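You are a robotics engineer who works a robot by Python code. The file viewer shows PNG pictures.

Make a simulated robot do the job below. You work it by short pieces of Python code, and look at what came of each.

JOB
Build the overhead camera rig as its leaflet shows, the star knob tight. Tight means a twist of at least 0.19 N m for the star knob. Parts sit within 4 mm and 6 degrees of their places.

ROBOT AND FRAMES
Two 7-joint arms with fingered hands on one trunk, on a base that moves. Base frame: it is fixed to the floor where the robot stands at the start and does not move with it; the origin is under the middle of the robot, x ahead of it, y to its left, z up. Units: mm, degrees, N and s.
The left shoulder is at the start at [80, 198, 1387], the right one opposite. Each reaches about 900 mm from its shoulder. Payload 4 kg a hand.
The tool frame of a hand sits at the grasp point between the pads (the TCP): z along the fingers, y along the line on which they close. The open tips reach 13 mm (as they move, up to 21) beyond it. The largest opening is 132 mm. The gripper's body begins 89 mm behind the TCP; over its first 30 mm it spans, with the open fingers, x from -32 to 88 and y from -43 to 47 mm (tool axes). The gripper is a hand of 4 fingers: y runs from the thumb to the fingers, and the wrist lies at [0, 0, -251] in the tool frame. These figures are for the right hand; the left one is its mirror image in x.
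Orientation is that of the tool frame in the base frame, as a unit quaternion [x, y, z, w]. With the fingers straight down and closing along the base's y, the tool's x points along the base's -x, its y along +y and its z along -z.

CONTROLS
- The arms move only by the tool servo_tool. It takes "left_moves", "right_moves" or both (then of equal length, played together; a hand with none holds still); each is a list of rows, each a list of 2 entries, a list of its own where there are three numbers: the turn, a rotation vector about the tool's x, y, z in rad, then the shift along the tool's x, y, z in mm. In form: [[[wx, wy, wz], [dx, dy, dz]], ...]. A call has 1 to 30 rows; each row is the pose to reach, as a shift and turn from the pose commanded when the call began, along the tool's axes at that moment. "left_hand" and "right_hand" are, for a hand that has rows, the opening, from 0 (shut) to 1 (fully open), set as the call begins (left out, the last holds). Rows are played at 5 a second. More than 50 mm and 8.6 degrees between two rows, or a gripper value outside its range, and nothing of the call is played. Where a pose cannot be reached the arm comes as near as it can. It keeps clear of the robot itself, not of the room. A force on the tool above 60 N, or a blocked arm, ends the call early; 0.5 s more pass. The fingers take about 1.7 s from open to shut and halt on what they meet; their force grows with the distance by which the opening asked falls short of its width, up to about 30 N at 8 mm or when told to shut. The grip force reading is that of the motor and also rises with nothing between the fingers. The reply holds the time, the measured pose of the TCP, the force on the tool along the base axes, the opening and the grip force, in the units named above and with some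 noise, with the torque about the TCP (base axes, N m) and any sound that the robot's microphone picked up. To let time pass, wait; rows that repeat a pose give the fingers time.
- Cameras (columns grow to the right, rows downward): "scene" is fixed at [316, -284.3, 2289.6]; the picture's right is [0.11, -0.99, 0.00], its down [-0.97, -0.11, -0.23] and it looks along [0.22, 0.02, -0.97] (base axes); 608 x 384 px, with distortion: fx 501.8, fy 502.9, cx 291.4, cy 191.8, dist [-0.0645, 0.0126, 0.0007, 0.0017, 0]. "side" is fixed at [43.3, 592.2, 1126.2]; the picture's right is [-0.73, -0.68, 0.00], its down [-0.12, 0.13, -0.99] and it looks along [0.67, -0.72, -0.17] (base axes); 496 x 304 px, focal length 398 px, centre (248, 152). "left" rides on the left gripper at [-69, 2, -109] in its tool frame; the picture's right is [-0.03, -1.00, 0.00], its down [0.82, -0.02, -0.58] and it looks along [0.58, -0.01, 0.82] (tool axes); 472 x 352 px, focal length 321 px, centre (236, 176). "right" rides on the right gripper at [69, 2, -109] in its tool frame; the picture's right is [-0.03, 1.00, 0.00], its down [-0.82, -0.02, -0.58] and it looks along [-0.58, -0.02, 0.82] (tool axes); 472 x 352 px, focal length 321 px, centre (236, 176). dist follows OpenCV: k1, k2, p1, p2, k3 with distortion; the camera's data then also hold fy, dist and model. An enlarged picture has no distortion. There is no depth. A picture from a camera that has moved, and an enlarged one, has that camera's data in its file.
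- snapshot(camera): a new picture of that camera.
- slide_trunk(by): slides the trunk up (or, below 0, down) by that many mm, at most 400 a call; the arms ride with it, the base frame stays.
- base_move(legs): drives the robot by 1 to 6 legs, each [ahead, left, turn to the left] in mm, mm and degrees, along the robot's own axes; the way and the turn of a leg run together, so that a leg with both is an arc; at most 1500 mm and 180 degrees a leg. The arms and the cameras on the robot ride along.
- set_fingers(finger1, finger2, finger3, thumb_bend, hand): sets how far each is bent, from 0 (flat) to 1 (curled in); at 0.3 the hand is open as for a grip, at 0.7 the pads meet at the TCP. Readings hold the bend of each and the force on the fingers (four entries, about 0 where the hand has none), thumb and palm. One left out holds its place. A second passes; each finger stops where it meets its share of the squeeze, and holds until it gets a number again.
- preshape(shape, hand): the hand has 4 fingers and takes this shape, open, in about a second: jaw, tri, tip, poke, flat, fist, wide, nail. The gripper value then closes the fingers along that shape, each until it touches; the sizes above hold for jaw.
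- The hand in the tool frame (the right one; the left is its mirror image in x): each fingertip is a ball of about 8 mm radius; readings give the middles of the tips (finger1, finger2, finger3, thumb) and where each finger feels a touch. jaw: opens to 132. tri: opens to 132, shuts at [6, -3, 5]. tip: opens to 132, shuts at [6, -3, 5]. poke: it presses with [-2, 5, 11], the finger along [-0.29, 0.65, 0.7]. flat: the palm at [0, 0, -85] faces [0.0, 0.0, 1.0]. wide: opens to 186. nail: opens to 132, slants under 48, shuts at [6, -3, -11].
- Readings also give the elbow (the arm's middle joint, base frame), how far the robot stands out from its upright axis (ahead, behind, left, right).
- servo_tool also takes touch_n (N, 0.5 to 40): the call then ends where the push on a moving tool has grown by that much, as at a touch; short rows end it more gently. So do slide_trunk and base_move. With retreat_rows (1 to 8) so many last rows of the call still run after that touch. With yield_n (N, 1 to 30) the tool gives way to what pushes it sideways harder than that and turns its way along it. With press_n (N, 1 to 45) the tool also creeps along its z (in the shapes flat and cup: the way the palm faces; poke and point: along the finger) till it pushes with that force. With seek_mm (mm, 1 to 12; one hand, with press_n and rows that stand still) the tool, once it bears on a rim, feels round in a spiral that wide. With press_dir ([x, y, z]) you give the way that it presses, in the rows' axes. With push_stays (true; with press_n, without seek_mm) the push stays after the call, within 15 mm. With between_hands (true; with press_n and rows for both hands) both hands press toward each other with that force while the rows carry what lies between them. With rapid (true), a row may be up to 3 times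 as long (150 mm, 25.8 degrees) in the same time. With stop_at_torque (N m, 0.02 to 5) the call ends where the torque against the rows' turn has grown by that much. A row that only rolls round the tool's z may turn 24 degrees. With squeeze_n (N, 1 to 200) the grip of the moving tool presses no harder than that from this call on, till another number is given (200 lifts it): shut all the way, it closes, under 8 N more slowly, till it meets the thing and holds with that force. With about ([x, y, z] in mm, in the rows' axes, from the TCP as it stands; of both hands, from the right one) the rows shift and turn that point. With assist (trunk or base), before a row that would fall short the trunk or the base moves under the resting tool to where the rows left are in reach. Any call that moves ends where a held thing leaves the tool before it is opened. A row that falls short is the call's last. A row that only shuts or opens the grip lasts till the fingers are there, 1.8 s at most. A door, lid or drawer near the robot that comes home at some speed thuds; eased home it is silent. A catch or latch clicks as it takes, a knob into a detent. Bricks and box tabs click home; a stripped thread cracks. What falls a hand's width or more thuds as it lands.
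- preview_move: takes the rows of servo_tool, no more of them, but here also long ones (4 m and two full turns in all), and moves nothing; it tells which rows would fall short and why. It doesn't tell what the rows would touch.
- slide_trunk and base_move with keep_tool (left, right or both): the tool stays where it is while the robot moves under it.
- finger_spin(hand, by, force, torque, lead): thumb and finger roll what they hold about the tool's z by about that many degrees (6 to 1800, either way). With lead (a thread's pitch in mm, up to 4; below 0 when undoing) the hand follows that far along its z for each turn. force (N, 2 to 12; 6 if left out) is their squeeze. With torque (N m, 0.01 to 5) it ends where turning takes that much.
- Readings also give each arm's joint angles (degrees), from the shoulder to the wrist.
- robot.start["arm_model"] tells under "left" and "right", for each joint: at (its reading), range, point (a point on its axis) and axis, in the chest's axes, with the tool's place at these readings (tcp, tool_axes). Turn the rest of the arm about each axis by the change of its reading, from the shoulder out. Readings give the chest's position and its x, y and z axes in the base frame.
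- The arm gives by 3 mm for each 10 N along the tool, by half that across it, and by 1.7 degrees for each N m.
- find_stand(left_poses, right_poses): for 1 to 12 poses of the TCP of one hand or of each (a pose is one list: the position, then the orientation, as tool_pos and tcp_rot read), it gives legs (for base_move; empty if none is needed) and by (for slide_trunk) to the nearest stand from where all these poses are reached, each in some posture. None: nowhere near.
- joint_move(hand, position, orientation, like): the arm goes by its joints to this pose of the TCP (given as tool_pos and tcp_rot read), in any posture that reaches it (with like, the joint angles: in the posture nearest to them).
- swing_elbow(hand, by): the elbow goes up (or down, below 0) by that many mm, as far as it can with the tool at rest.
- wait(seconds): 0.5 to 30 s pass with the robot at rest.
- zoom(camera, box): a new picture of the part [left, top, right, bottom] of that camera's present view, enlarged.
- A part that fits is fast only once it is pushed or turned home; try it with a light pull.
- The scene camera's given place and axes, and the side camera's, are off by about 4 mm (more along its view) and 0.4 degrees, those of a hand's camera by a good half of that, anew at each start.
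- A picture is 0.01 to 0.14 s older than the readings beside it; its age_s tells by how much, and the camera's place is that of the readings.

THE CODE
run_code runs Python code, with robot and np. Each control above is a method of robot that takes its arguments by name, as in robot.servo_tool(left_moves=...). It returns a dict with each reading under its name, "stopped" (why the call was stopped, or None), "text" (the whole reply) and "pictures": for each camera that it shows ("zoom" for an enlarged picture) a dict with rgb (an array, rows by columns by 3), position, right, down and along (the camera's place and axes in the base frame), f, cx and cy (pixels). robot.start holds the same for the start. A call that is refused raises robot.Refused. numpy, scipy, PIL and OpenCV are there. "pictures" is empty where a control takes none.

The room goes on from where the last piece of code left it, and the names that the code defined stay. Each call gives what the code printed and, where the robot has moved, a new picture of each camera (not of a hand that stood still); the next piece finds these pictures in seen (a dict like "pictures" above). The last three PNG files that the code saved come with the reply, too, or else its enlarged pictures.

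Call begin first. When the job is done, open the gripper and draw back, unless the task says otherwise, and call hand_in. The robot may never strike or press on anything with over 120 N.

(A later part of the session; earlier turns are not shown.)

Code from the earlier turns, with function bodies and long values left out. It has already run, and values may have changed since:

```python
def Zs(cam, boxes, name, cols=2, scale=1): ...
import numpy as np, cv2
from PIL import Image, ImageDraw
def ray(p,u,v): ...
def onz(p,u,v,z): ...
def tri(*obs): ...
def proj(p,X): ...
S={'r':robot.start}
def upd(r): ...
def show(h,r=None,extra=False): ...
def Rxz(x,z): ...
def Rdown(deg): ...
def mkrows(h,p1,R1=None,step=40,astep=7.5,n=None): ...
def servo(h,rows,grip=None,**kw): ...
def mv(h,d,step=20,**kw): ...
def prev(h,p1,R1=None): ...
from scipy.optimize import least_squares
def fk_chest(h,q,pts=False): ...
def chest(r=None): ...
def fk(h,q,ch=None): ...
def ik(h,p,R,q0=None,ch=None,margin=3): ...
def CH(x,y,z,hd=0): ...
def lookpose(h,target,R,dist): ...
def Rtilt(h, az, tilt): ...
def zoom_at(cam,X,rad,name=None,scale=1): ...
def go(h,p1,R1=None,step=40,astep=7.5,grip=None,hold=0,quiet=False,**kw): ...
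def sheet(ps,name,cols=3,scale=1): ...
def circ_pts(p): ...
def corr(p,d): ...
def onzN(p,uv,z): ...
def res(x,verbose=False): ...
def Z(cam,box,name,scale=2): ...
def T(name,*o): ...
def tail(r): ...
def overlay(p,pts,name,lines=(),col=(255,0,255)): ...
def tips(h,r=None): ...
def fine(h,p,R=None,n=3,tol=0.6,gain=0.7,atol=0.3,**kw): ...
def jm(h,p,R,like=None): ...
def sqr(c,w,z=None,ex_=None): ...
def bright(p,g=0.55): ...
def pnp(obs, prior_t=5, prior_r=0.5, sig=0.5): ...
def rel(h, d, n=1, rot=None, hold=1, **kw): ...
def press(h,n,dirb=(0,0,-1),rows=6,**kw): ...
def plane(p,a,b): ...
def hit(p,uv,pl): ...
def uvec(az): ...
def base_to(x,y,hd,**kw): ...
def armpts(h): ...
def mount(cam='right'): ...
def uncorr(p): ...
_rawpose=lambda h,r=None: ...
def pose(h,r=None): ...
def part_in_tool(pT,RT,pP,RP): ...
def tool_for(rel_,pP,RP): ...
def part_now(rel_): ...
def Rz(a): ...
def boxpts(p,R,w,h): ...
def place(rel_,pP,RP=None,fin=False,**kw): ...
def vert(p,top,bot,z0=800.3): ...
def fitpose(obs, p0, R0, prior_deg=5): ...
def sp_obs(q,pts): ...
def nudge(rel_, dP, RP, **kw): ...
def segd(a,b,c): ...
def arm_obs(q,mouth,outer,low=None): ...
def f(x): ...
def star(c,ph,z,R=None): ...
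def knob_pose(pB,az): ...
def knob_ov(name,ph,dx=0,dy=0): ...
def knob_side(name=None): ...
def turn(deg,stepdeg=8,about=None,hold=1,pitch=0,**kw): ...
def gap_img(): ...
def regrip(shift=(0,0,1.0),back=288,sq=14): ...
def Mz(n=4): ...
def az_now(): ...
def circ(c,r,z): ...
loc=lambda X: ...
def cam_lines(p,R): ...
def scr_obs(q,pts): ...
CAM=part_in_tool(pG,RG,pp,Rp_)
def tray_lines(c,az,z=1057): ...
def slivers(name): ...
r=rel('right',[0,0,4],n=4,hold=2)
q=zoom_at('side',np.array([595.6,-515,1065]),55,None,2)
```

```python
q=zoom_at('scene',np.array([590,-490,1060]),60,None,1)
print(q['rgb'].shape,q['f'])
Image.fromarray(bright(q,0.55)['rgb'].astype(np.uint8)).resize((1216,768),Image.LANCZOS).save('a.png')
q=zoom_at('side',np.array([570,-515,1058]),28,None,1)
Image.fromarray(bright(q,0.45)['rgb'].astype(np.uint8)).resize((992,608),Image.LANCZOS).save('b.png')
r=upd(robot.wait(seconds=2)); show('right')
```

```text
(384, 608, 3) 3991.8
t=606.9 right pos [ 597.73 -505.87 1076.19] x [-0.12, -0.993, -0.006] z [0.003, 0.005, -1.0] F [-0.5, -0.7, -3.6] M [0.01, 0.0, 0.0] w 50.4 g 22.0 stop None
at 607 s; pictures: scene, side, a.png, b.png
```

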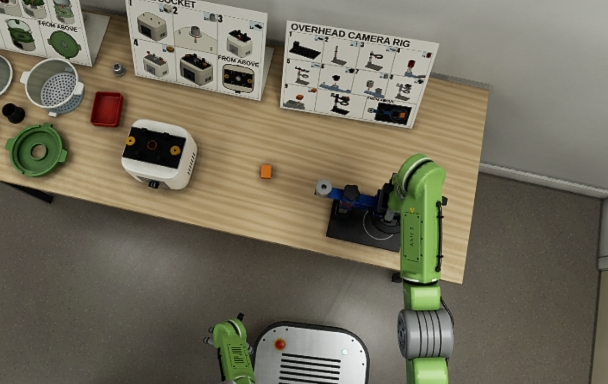

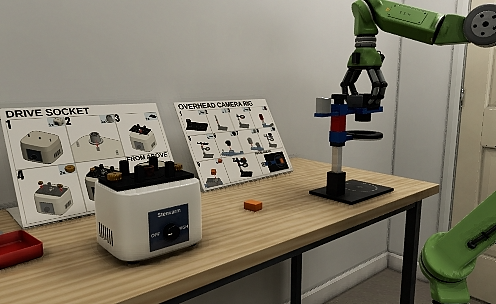

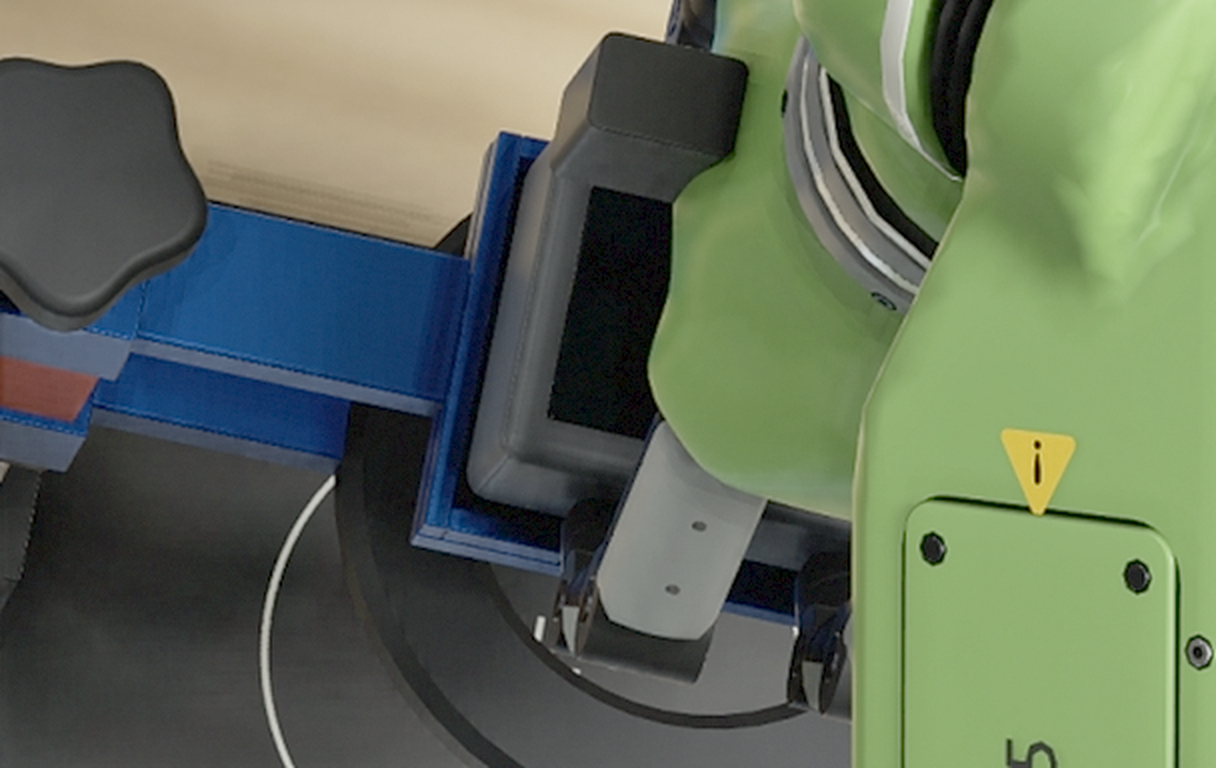

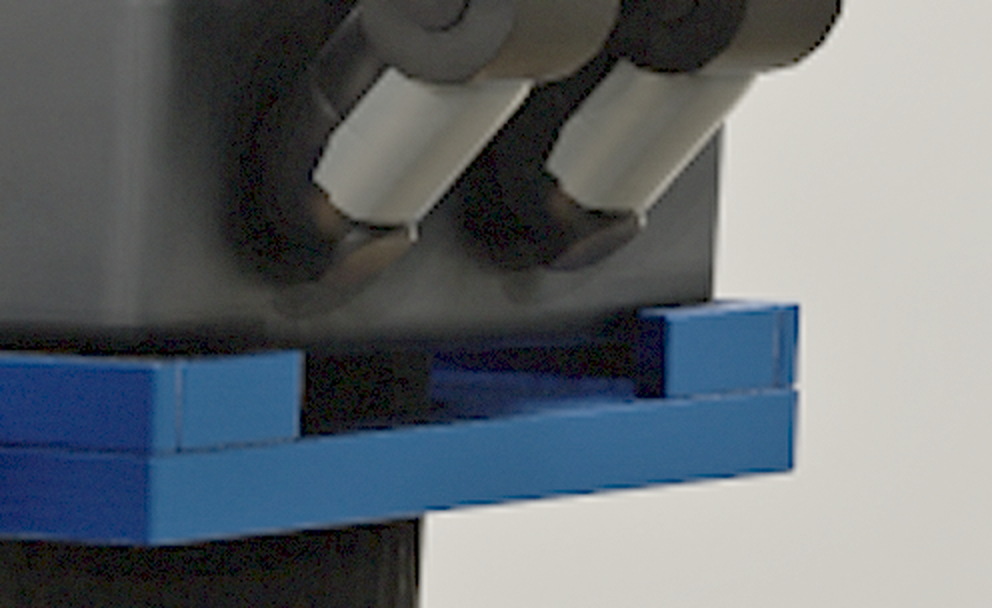

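```python
r=rel('right',[-0.9,1.0,1.0],n=2,hold=2,rot=[0,0,0.4])
print(part_now(CAM)[0], part_now(CAM)[1].as_euler('ZYX',degrees=True))
q=zoom_at('scene',np.array([590,-490,1060]),60,None,1)
Image.fromarray(bright(q,0.55)['rgb'].astype(np.uint8)).resize((1216,768),Image.LANCZOS).save('a.png')
r=rel('right',[0,0,-8],n=10,hold=2,touch_n=3)
print(part_now(CAM)[0])
q=zoom_at('side',np.array([595.6,-515,1065]),55,None,2)
Image.fromarray(bright(q,0.6)['rgb'].astype(np.uint8)).save('b.png')
```

```text
t=608.2 right pos [ 597.34 -505.17 1078.49] x [-0.11, -0.994, -0.006] z [0.003, 0.005, -1.0] F [0.7, -0.8, -3.8] M [0.0, 0.01, 0.02] w 50.4 g 22.8 stop None
[ 595.55 -512.95 1094.23] [-96.57   0.02   0.12]
t=611.1 right pos [ 595.68 -505.12 1070.78] x [-0.11, -0.994, -0.004] z [0.002, 0.004, -1.0] F [-0.3, 0.2, -2.1] M [0.0, -0.02, 0.0] w 50.4 g 21.9 stop None
[ 593.91 -512.87 1086.54]
at 611 s; pictures: scene, right, side, a.png, b.png
```

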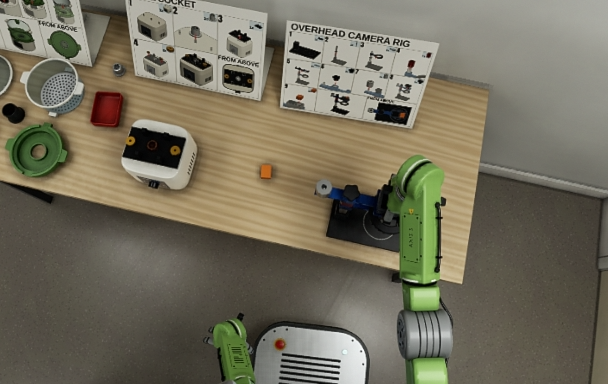

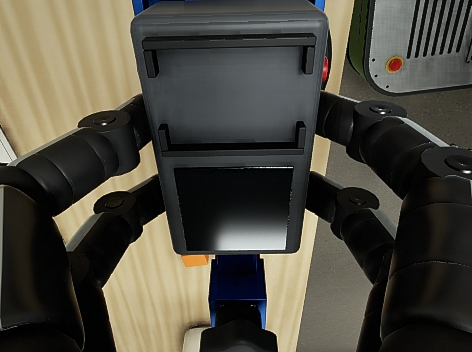

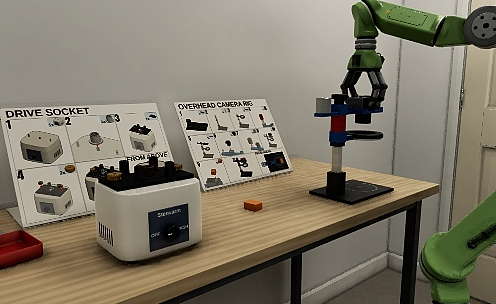

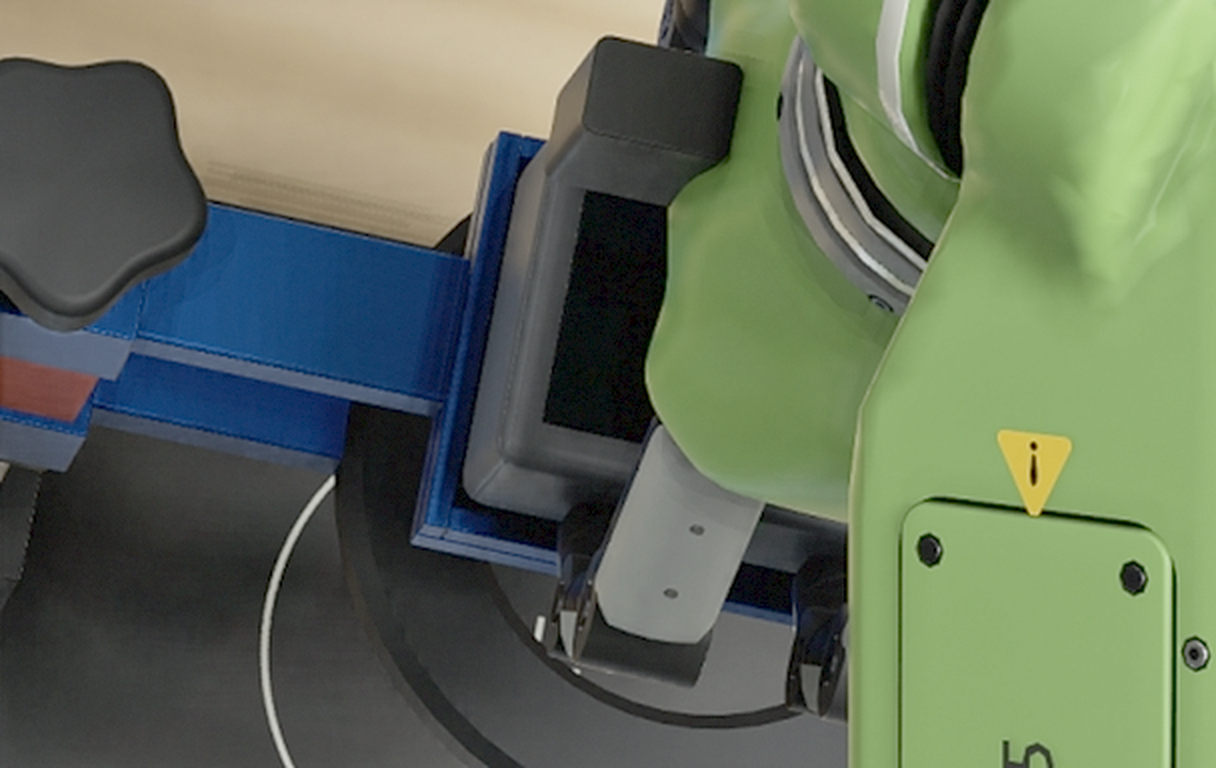

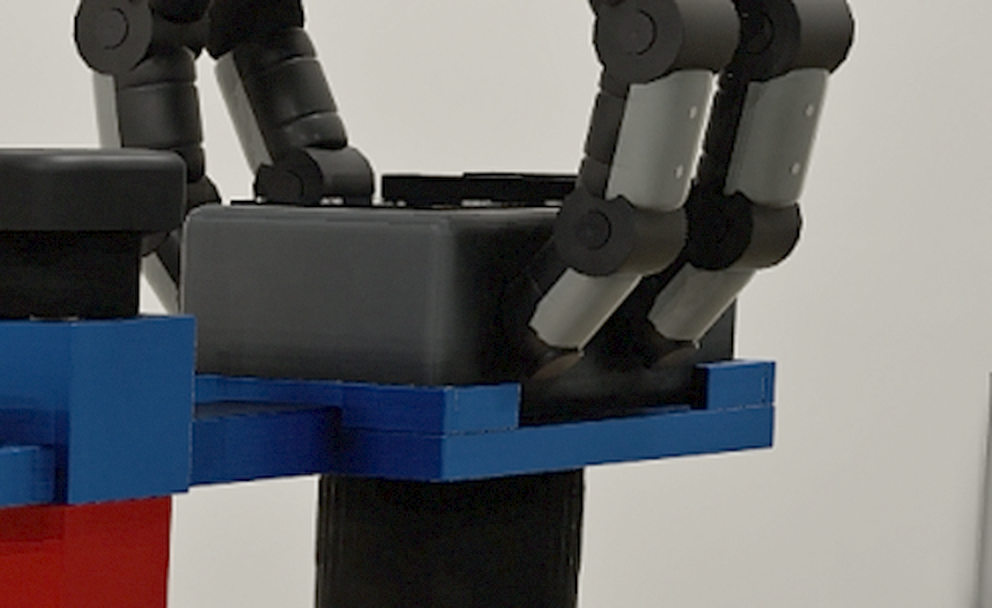

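```python
r=rel('right',[0,0,-6],n=10,hold=2,touch_n=3)
print(part_now(CAM)[0])
r=upd(robot.wait(seconds=1)); show('right',extra=True)
q=zoom_at('side',np.array([595.6,-515,1065]),55,None,2)
Image.fromarray(bright(q,0.55)['rgb'].astype(np.uint8)).save('b.png')
q=zoom_at('scene',np.array([590,-490,1060]),60,None,1)
Image.fromarray(bright(q,0.55)['rgb'].astype(np.uint8)).resize((1216,768),Image.LANCZOS).save('a.png')
```

```text
t=613.3 right pos [ 597.07 -505.88 1067.8 ] x [-0.11, -0.994, -0.009] z [0.006, 0.008, -1.0] F [0.2, -0.6, -1.1] M [0.03, -0.05, 0.0] w 50.4 g 22.2 stop stopped in row 9 (right hand): the force on the tool changed by as much as was asked; the commanded pose now lies on the row's line, as far along as the tool got
[ 595.23 -513.7  1083.52]
t=614.3 right pos [ 597.07 -505.88 1067.9 ] x [-0.11, -0.994, -0.009] z [0.006, 0.008, -1.0] F [-0.6, -1.1, -1.3] M [0.03, -0.06, 0.01] w 50.4 g 22.0 stop None
  joints [-7.6, 3.4, 76.8, 28.4, 127.6, 138.3, -38.8] elbow [294.3, -548.1, 1259.0] tips [[18.0, 33.4, 4.1], [-18.2, 33.0, 5.2], [-17.9, -33.5, 4.2], [18.9, -33.0, 4.6]] ff [20.3, 20.0, 21.0, 0.0, 20.6, 0.0] base [34.9, -370.0, -0.3] chest [39.6, -370.5, 1418.7]
at 614 s; pictures: scene, side, b.png, a.png
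```

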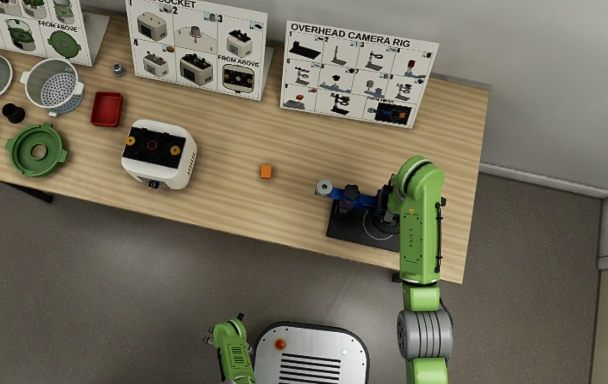

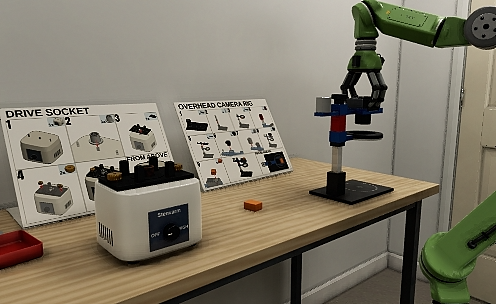

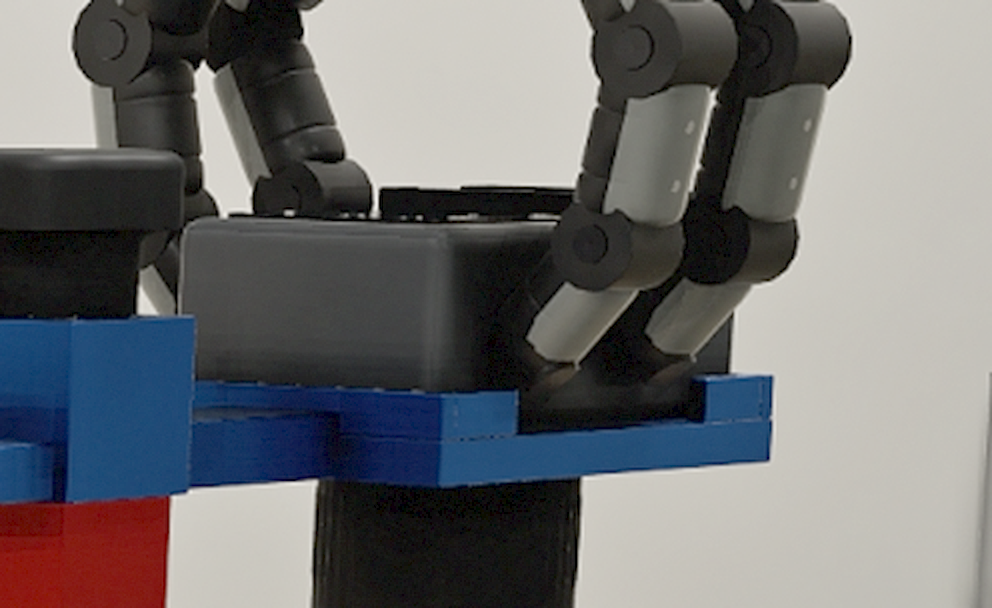

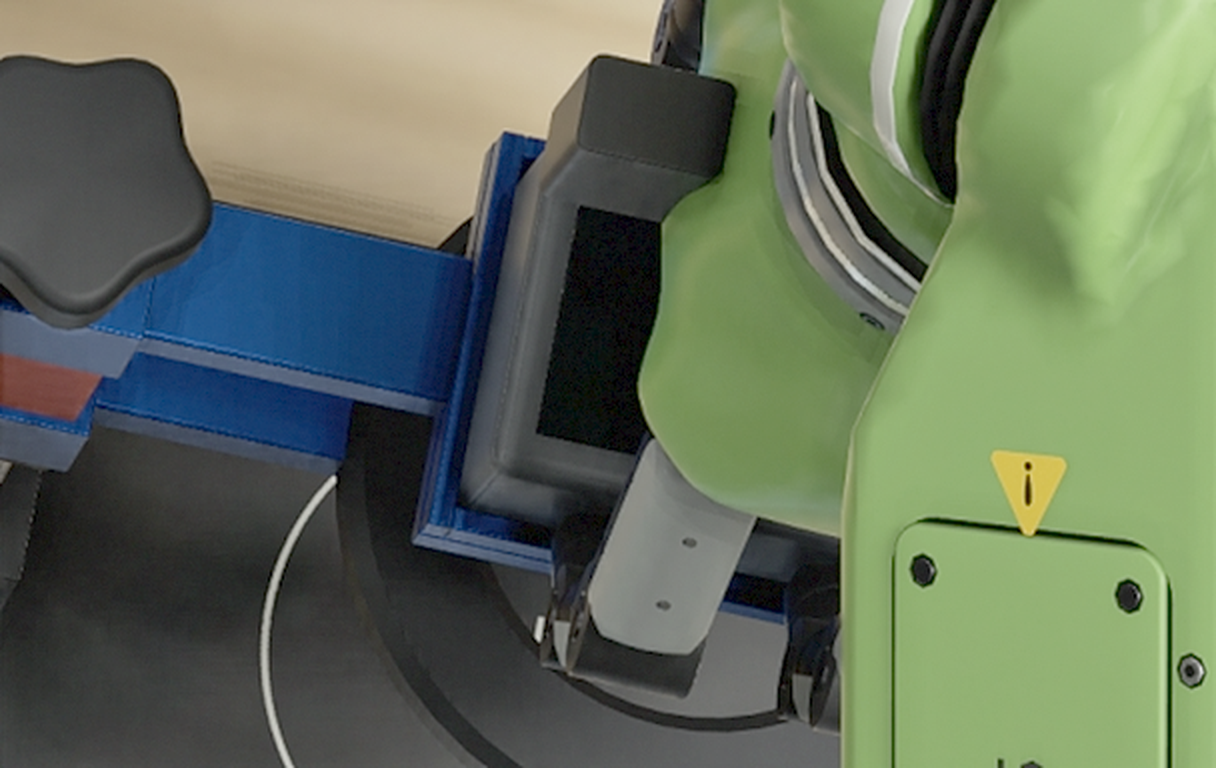

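```python
r=servo('right',[[[0,0,0],[0,0,0]]]*5,0.58,squeeze_n=200); show('right')
r=rel('right',[0,0,70],n=7,hold=1)
q=zoom_at('side',np.array([600,-440,1040]),100,None,2)
Image.fromarray(bright(q,0.6)['rgb'].astype(np.uint8)).save('b.png')
```

```text
t=616.5 right pos [ 595.97 -504.48 1066.6 ] x [-0.11, -0.994, -0.009] z [0.006, 0.008, -1.0] F [0.2, -0.1, 0.2] M [-0.01, 0.02, 0.01] w 76.1 g 0.0 stop None
t=618.2 right pos [ 596.27 -504.78 1137.6 ] x [-0.11, -0.994, -0.009] z [0.006, 0.008, -1.0] F [-0.9, 0.8, 1.0] M [-0.03, 0.02, 0.02] w 76.1 g 0.0 stop None
at 618 s; pictures: scene, right, side, b.png
```

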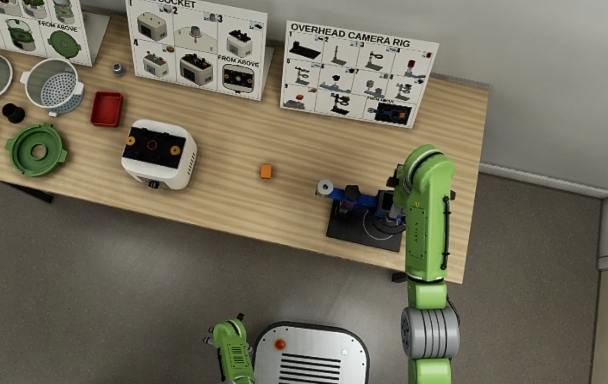

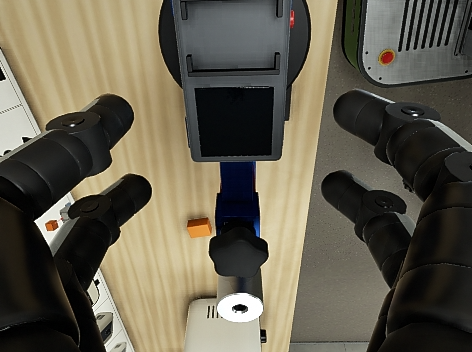

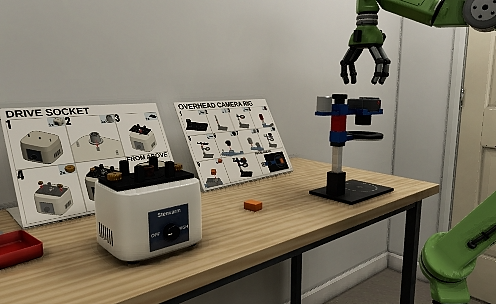

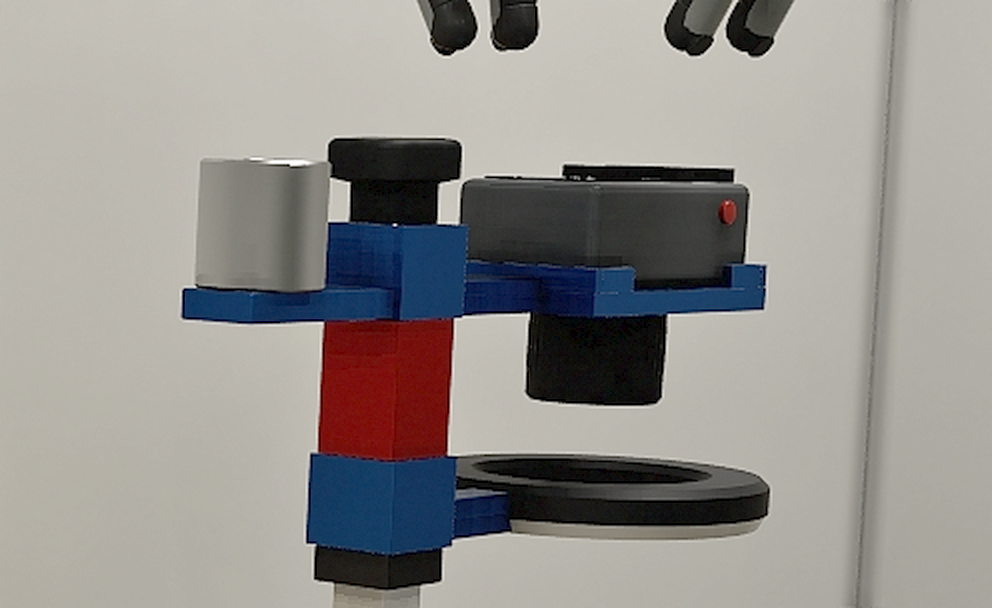

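```python
q=zoom_at('side',np.array([609.5,-395,1062]),42,None,2)
Image.fromarray(bright(q,0.55)['rgb'].astype(np.uint8)).save('b.png')
```

```text
at 618 s; pictures: b.png
```

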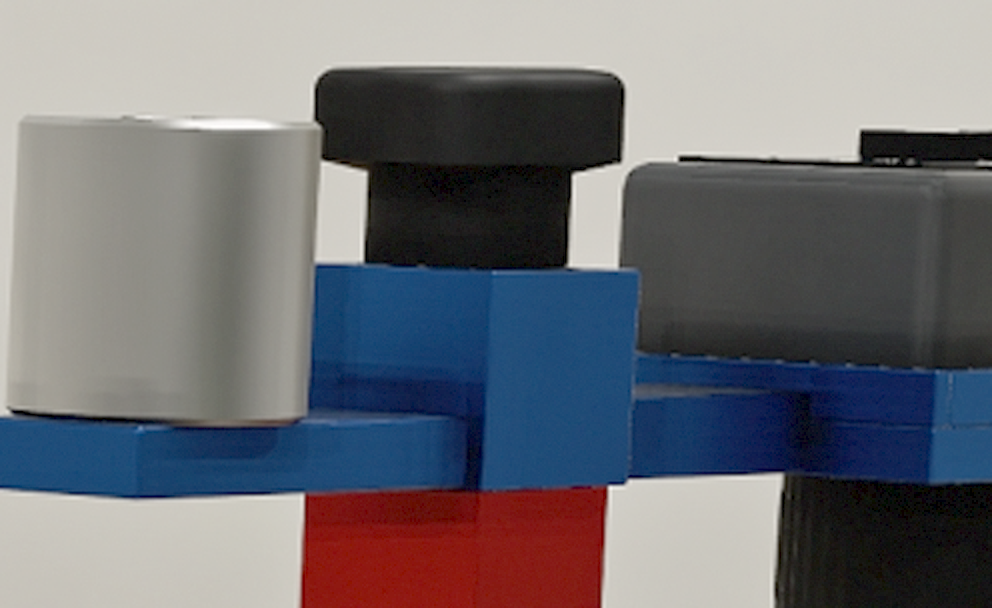

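```python
go('right',[594,-520,1150],Rtilt('right',263.4,20),hold=2)
cr1=zoom_at('right',np.array([593,-530,1083]),45,'a.png',2)
go('right',[590,-560,1140],Rtilt('right',263.4,0),hold=2)
cr2=zoom_at('right',np.array([593,-530,1083]),45,'b.png',2)
print(cr1['rgb'].shape)
for n,q in (('a.png',cr1),('b.png',cr2)): Image.fromarray(bright(q,0.6)['rgb'].astype(np.uint8)).save(n)
```

```text
t=619.7 right pos [ 594.29 -520.52 1150.03] x [-0.105, -0.931, 0.348] z [-0.039, -0.346, -0.937] F [0.1, -0.5, -0.1] M [0.02, -0.01, 0.01] w 76.1 g 0.1 stop None
t=620.9 right pos [ 589.05 -560.18 1140.66] x [-0.119, -0.993, -0.004] z [-0.001, 0.004, -1.0] F [0.1, -0.1, -0.4] M [0.01, -0.01, -0.01] w 76.1 g 0.1 stop None
(704, 944, 3)
at 621 s; pictures: scene, right, side, a.png, b.png
```

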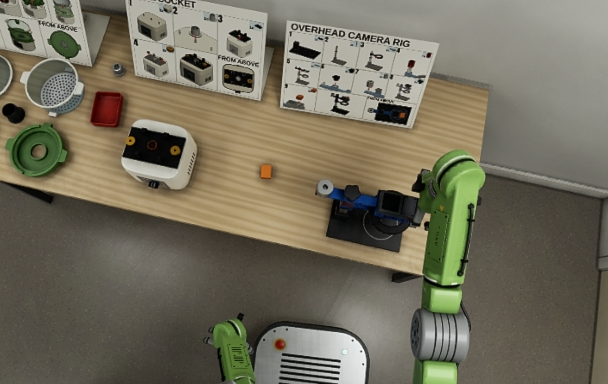

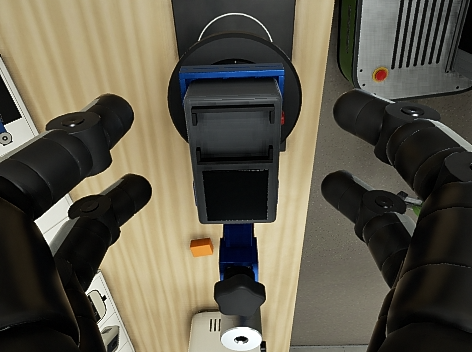

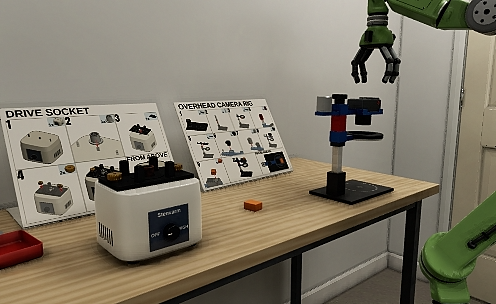

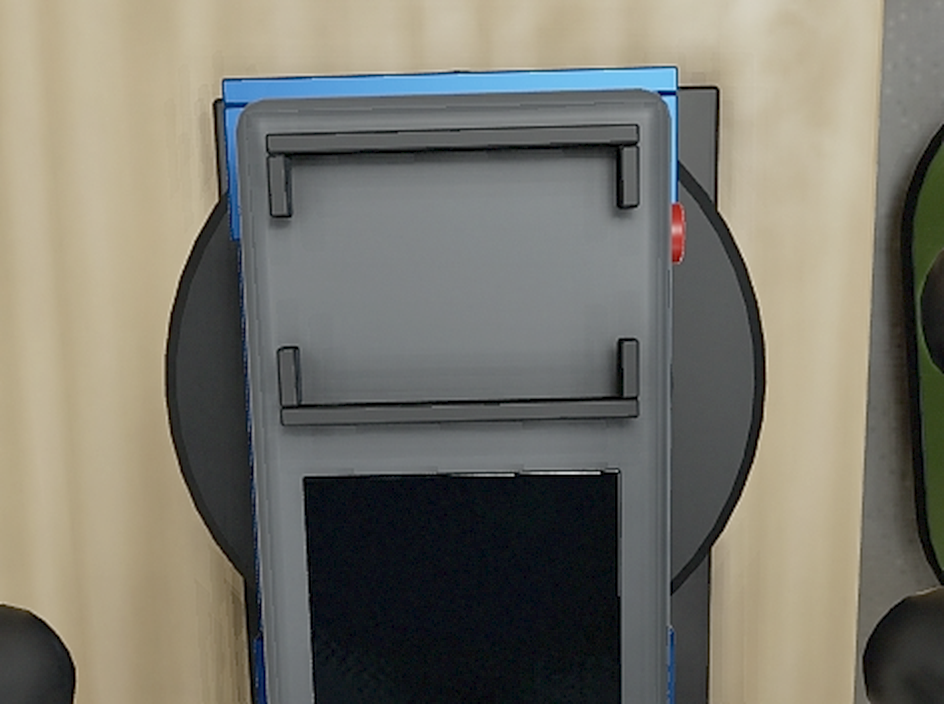

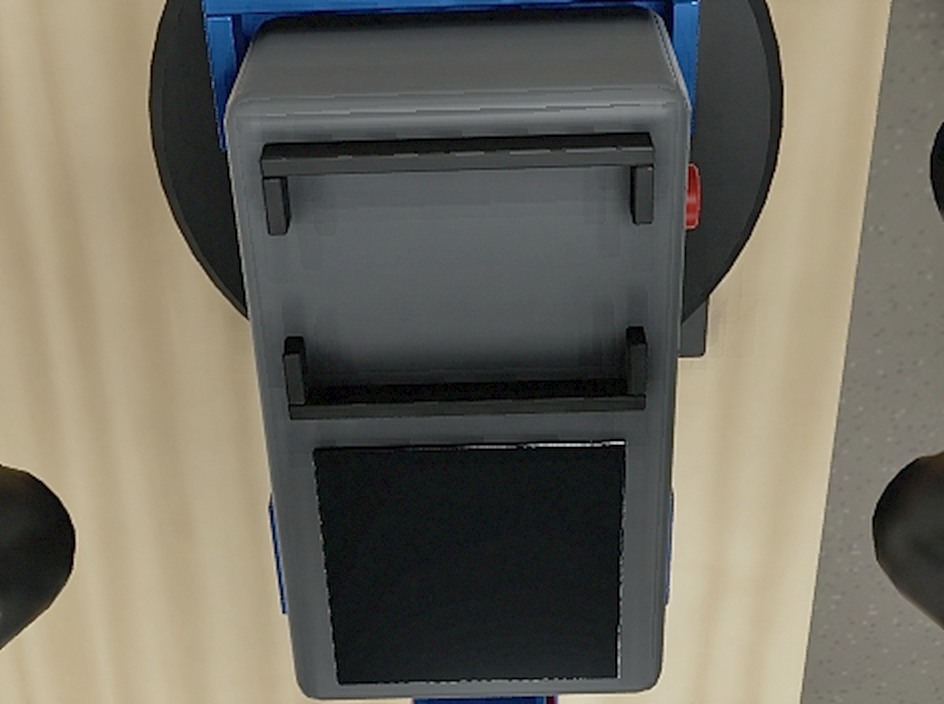

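```python
c1=[(267,135),(638,125),(638,416),(282,425)]; c2=[(261,160),(655,147),(645,408),(290,419)]
CC=np.array([T('c',(cr1,*a),(cr2,*b)) for a,b in zip(c1,c2)])
print(CC.mean(0), np.linalg.norm(CC[0]-CC[1]),np.linalg.norm(CC[1]-CC[2]), np.degrees(np.arctan2(*(CC[0]+CC[1]-CC[2]-CC[3])[1::-1]))%360, np.degrees(np.arctan2(*(CC[0]+CC[3]-CC[2]-CC[1])[1::-1])))
zc=CC[:,2].mean()
I=np.array([onz(cr1,*a,zc) for a in [(287,153),(621,145),(622,398),(299,406)]]); print(I,I.mean(0),np.linalg.norm(I[0]-I[1]),np.linalg.norm(I[1]-I[2]))
a=Z('scene',[281,80,341,118],None,1); b=Z('scene',[362,92,422,130],None,1); c=Z('side',[188,150,238,190],None,1); d=Z('side',[245,145,295,180],None,1)
sheet([a['rgb'],b['rgb'],c['rgb'],d['rgb']],'a.png',2)
q=Z('scene',[246,158,286,184],'b.png',1)
```

```text
c [ 613.47 -560.41 1082.8 ] 0.27
c [ 567.73 -555.32 1082.54] 0.51
c [ 571.71 -519.81 1083.62] 0.49
c [ 617.51 -524.93 1083.94] 0.25
[ 592.61 -540.11 1083.22] 46.014262979748004 35.748715500642206 263.55402060643354 -6.366235585573708
[[ 611.59 -557.99 1083.22]
 [ 570.64 -553.28 1083.22]
 [ 573.95 -522.37 1083.22]
 [ 615.28 -527.   1083.22]] [ 592.87 -540.16 1083.22] 41.221494383504734 31.081156653257814
at 621 s; pictures: a.png, b.png
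```

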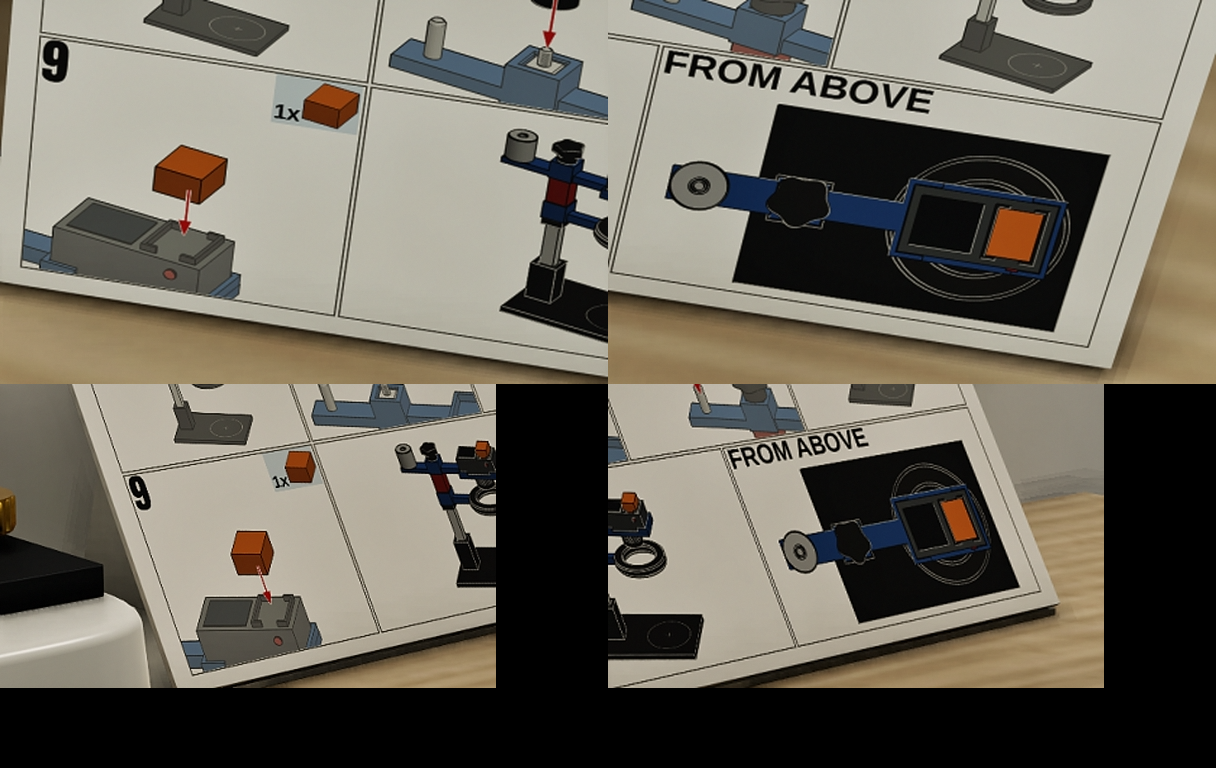

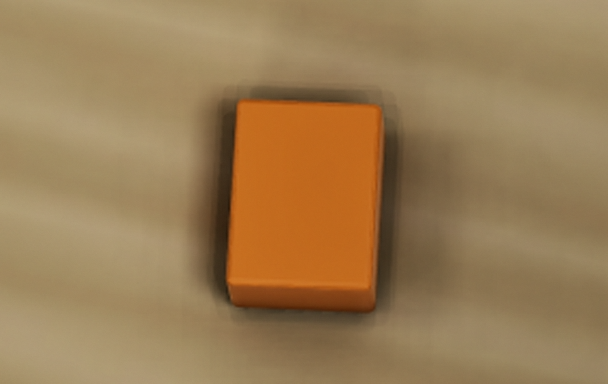

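```python
CRD=np.array([592.7,-540.1,1083.2])
go('right',[590,-560,1185],Rdown(263.4))
base_to(35,-20,0)
show('right',extra=True)
print(S['r']['text'])
```

```text
t=621.7 right pos [ 589.91 -558.62 1184.5 ] x [-0.119, -0.993, 0.004] z [0.001, -0.004, -1.0] F [-0.7, -0.4, -0.3] M [-0.02, -0.03, 0.01] w 76.1 g 0.1 stop None
base [34.2, -20.6, -0.2] None 
t=624.3 right pos [ 589.72 -210.01 1184.09] x [-0.119, -0.993, 0.001] z [0.001, -0.001, -1.0] F [-0.9, -0.6, 0.1] M [0.02, 0.01, 0.01] w 76.1 g 0.0 stop None
  joints [-1.6, 10.9, 93.8, 12.4, 109.3, 159.8, -62.4] elbow [300.2, -211.7, 1332.3] tips [[18.1, 45.1, 4.8], [-17.8, 46.1, 4.6], [-17.9, -46.3, 6.2], [19.4, -46.4, 5.7]] ff [0.0, 0.1, 0.0, 0.1, 0.0, 0.0] base [34.2, -20.6, -0.2] chest [38.7, -22.8, 1417.4]
time: 624.3
left_tool_pos: [177.8, 267.1, 583.2]
left_tcp_rot: [0.173, 0.978, 0.04, -0.11]
left_force: [-0.7, 0.1, -0.7]
left_moment: [0.02, -0.02, 0.01]
left_width: 131.8
left_finger_force: 0.1
left_shape: jaw
left_bend: [0.3, 0.3, 0.3, 0.3]
left_finger forces: [0.0, 0.1, 0.0, 0.0, 0.0, 0.1]
left_fingertips: [[-17.6, 73.9, 5.1], [18.2, 73.3, 4.6], [18.7, -74.6, 4.4], [-17.4, -73.4, 5.8]]
left_joint angles: [29.3, -15.6, 3.8, 52.2, 149.7, 56.5, -143.2]
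left_elbow: [77.3, 156.1, 1083.0]
right_tool_pos: [590.8, -209.6, 1185.5]
right_tcp_rot: [-0.664, 0.748, -0.001, 0.0]
right_force: [-0.9, -0.6, 0.1]
right_moment: [0.02, 0.01, 0.01]
right_width: 76.1
right_finger_force: 0.0
right_shape: jaw
right_bend: [0.47, 0.47, 0.47, 0.47]
right_finger forces: [0.0, 0.1, 0.0, 0.1, 0.0, 0.0]
right_fingertips: [[18.1, 45.1, 4.8], [-17.8, 46.1, 4.6], [-17.9, -46.3, 6.2], [19.4, -46.4, 5.7]]
right_joint angles: [-1.6, 10.9, 93.8, 12.4, 109.3, 159.8, -62.4]
right_elbow: [300.2, -211.7, 1332.3]
trunk travel left (down, up): [-827.0, 13.0]
robot x, y, heading: [34.2, -20.6, -0.2]
stands out: [629.0, 275.0, 375.0, 282.0]
chest position: [38.7, -22.8, 1417.4]
chest axes: [[1.0, -0.004, -0.0013], [0.004, 1.0, 0.0021], [0.0012, -0.0021, 1.0]]
stops so far: 1
at 624 s; pictures: scene, right, left, side
```

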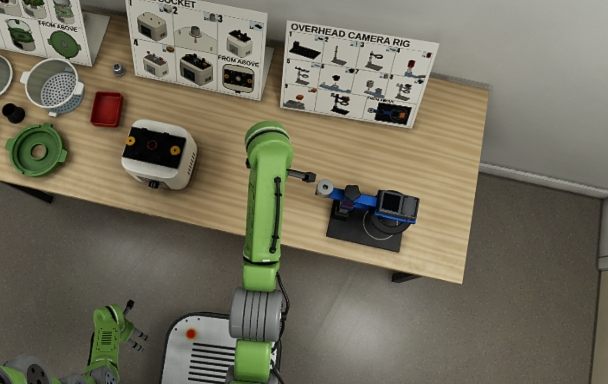

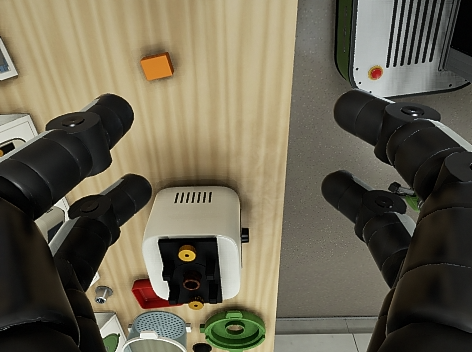

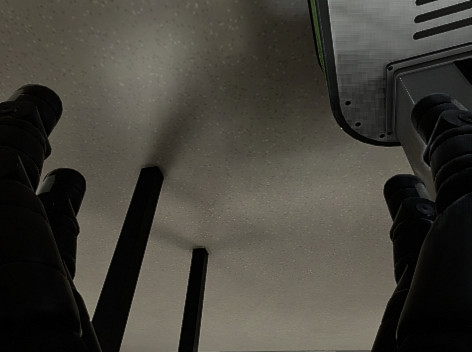

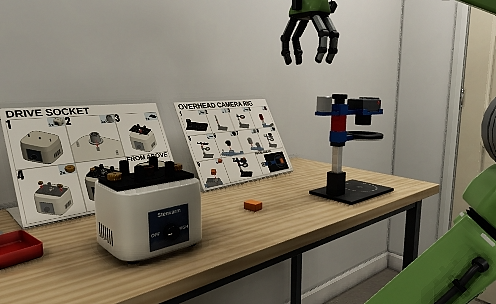

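```python
base_to(160,20,0)
show('right')
prev('right',np.array([715,-150,812.]),Rdown(262))
```

```text
base [162.4, 16.3, -0.3] None 
t=626.3 right pos [ 716.59 -167.09 1184.17] x [-0.119, -0.993, 0.004] z [-0.004, -0.004, -1.0] F [-0.3, -0.1, 0.4] M [0.02, 0.0, -0.03] w 76.1 g 0.0 stop None
every row is in reach
right fingertips at the last pose, as now bent (base frame): [[669.0, -162.0, 807.0], [674.0, -126.0, 807.0], [765.0, -139.0, 807.0], [760.0, -176.0, 808.0]]
at 626 s; pictures: scene, right, left, side
```

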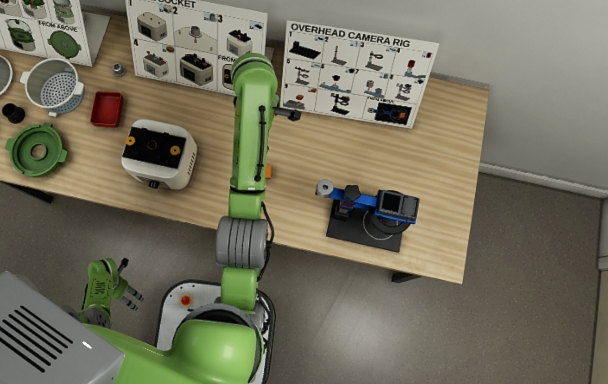

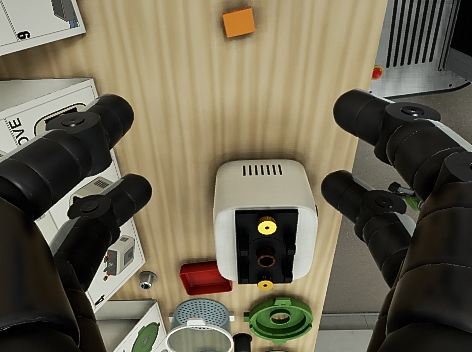

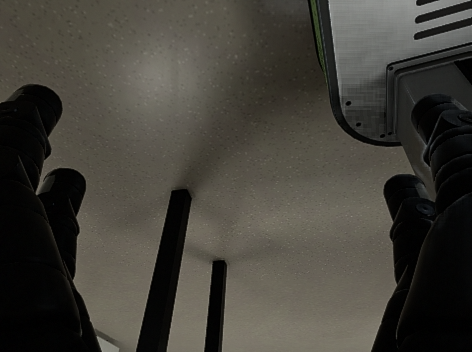

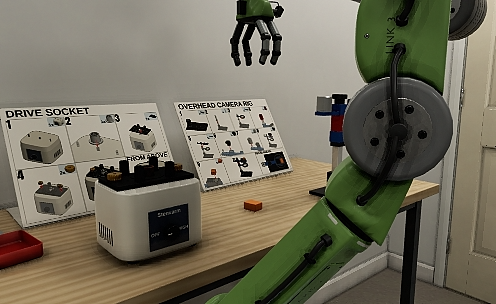

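```python
go('right',[715,-135,1050],Rdown(268),step=35)
print(S['r']['right_elbow'])
go('right',[715,-130,900],Rtilt('right',268,12),step=35,hold=2)
print(S['r']['right_elbow'])
b1=zoom_at('right',np.array([715,-155,815]),35,'a.png',2)
go('right',[715,-170,870],Rtilt('right',268,0),step=25,hold=2)
b2=zoom_at('right',np.array([715,-155,815]),35,'b.png',2)
show('right',extra=True)
```

```text
t=627.4 right pos [ 714.53 -136.42 1048.99] x [-0.037, -0.999, -0.004] z [0.004, 0.004, -1.0] F [0.4, 1.8, 0.6] M [0.04, -0.01, 0.01] w 76.1 g 0.1 stop None
[415.6, -163.8, 1229.4]
t=629.3 right pos [ 714.66 -130.54  900.78] x [-0.036, -0.977, 0.21] z [-0.005, -0.209, -0.978] F [-0.4, 0.0, -0.5] M [-0.02, -0.02, 0.0] w 76.2 g 0.2 stop None
[417.3, -140.8, 1172.9]
t=630.4 right pos [ 714.35 -169.17  870.18] x [-0.034, -0.999, 0.006] z [-0.003, -0.006, -1.0] F [0.0, 0.3, 1.0] M [0.0, -0.02, -0.01] w 76.2 g 0.0 stop None
t=630.4 right pos [ 714.35 -169.17  870.18] x [-0.034, -0.999, 0.006] z [-0.003, -0.006, -1.0] F [0.0, 0.3, 1.0] M [0.0, -0.02, -0.01] w 76.2 g 0.0 stop None
  joints [-1.4, 8.0, 38.8, 42.5, 144.8, 108.7, -31.7] elbow [414.8, -175.7, 1165.9] tips [[18.1, 45.1, 4.8], [-17.8, 46.1, 4.6], [-17.9, -46.3, 6.2], [19.4, -46.4, 5.7]] ff [0.1, 0.0, 0.0, 0.0, 0.0, 0.1] base [162.2, 16.2, -0.3] chest [163.5, 20.4, 1416.5]
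at 630 s; pictures: scene, right, side, a.png, b.png
```

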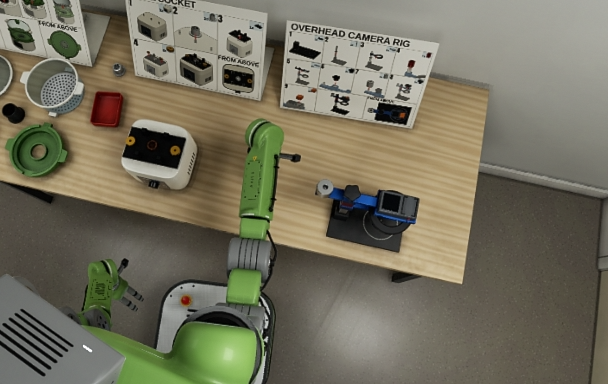

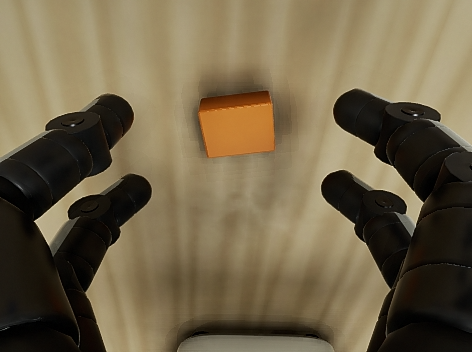

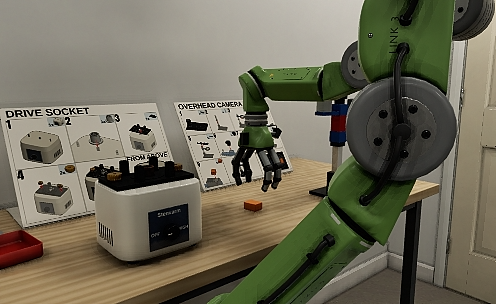

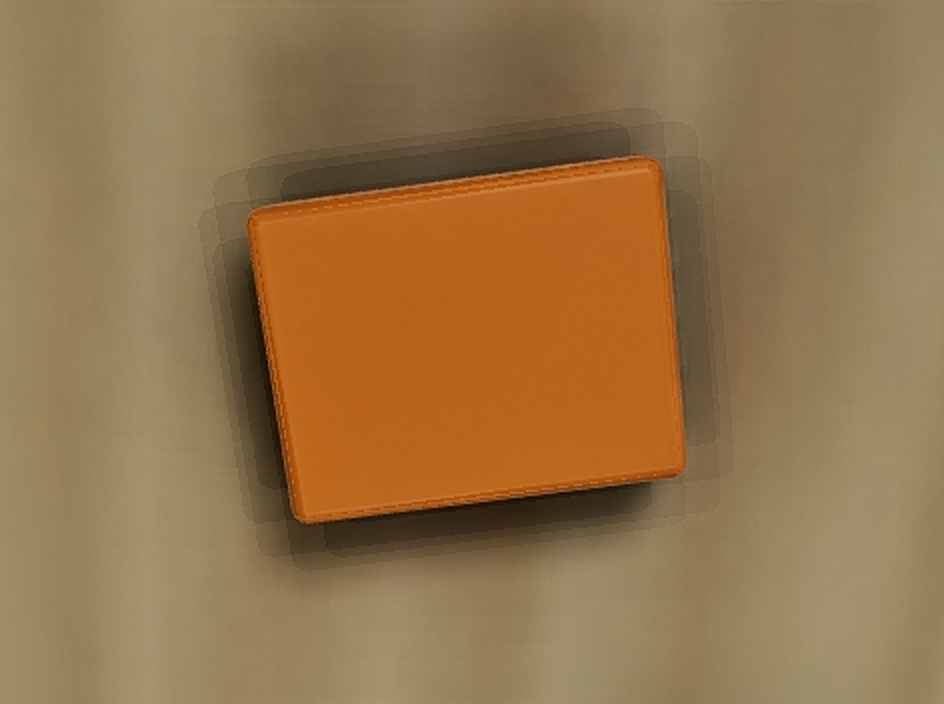

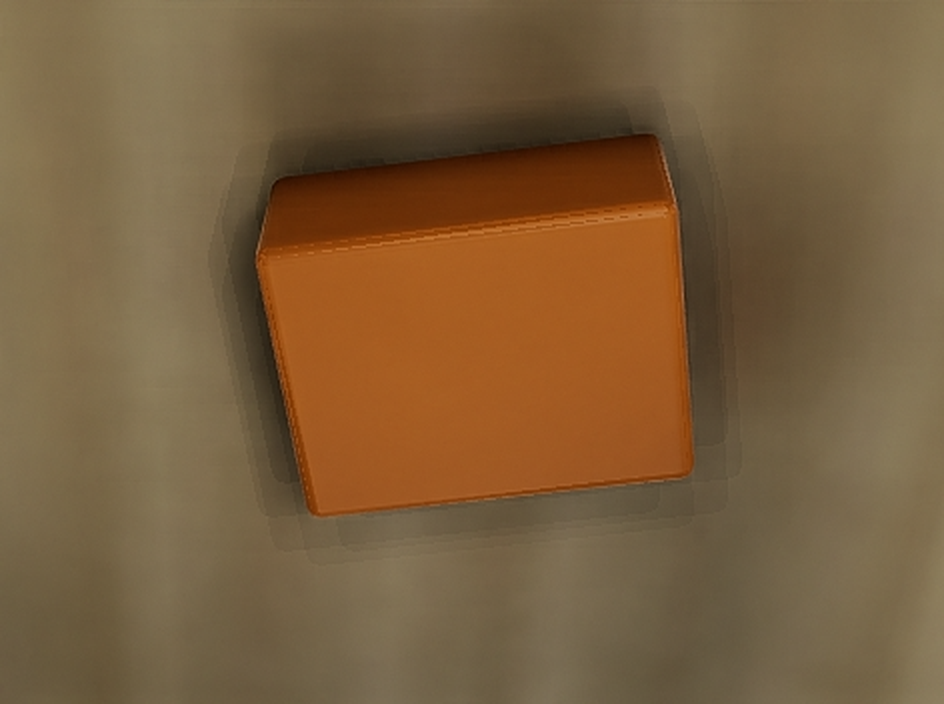

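```python
import cv2
def omask(q):
    a=q['rgb'].astype(float); R_,G_,B_=a[...,0],a[...,1],a[...,2]
    m=((R_-G_)/(R_+G_+8)>0.17)&(R_>35)&(G_>B_)
    m=cv2.morphologyEx(m.astype(np.uint8),cv2.MORPH_OPEN,np.ones((3,3),np.uint8))
    n,lab,st,_=cv2.connectedComponentsWithStats(m); k=1+np.argmax(st[1:,4]); return lab==k
TH=np.radians(np.arange(0,360,3)); NN=np.c_[np.cos(TH),np.sin(TH)]
def supp(q):
    m=omask(q); c=max(cv2.findContours(m.astype(np.uint8),cv2.RETR_EXTERNAL,cv2.CHAIN_APPROX_NONE)[0],key=len)[:,0,:].astype(float)
    return (c@NN.T).max(0)+0.5
SG=np.array([[i,j,k] for i in(-1,1) for j in(-1,1) for k in(-1,1)],float)
def msupp(q,c,R,dims,r):
    X=c+R.apply(SG*(np.array(dims)/2-r)); uv=proj(q,X); d=(X-q['position'])@q['along']
    return (uv@NN.T+(r*q['f']/d)[:,None]).max(0)
b3=zoom_at('side',np.array([715,-155,810]),35,'c.png',2)
ss=[(q,supp(q)) for q in (b1,b2)]
def f(x):
    return np.concatenate([msupp(q,np.array([x[0]+i*x[8],x[1],x[2]]),Rz(x[3]),x[4:7],x[7])-s for i,(q,s) in enumerate(ss)]+[[(x[2]-x[6]/2-800.3)*20,(x[5]-40)*20]])
s=least_squares(f,[715,-155,810,262,30,40,19,1.5,0]); print(s.x,np.sqrt((s.fun**2).mean()))
s3=supp(b3)
def f3(x): return msupp(b3,np.array([s.x[0]+x[0],s.x[1],x[1]]),Rz(s.x[3]),[s.x[4],s.x[5],x[2]],s.x[7])-s3
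t=least_squares(f3,[0,810,19]); print(t.x,np.sqrt((t.fun**2).mean()))
```

```text
[ 714.21 -156.96  810.98  273.65   30.49   40.22   20.61    2.11   -1.05] 1.2735555079591336
[  2.56 809.65  20.28] 2.427141620720075
at 630 s; pictures: c.png
```

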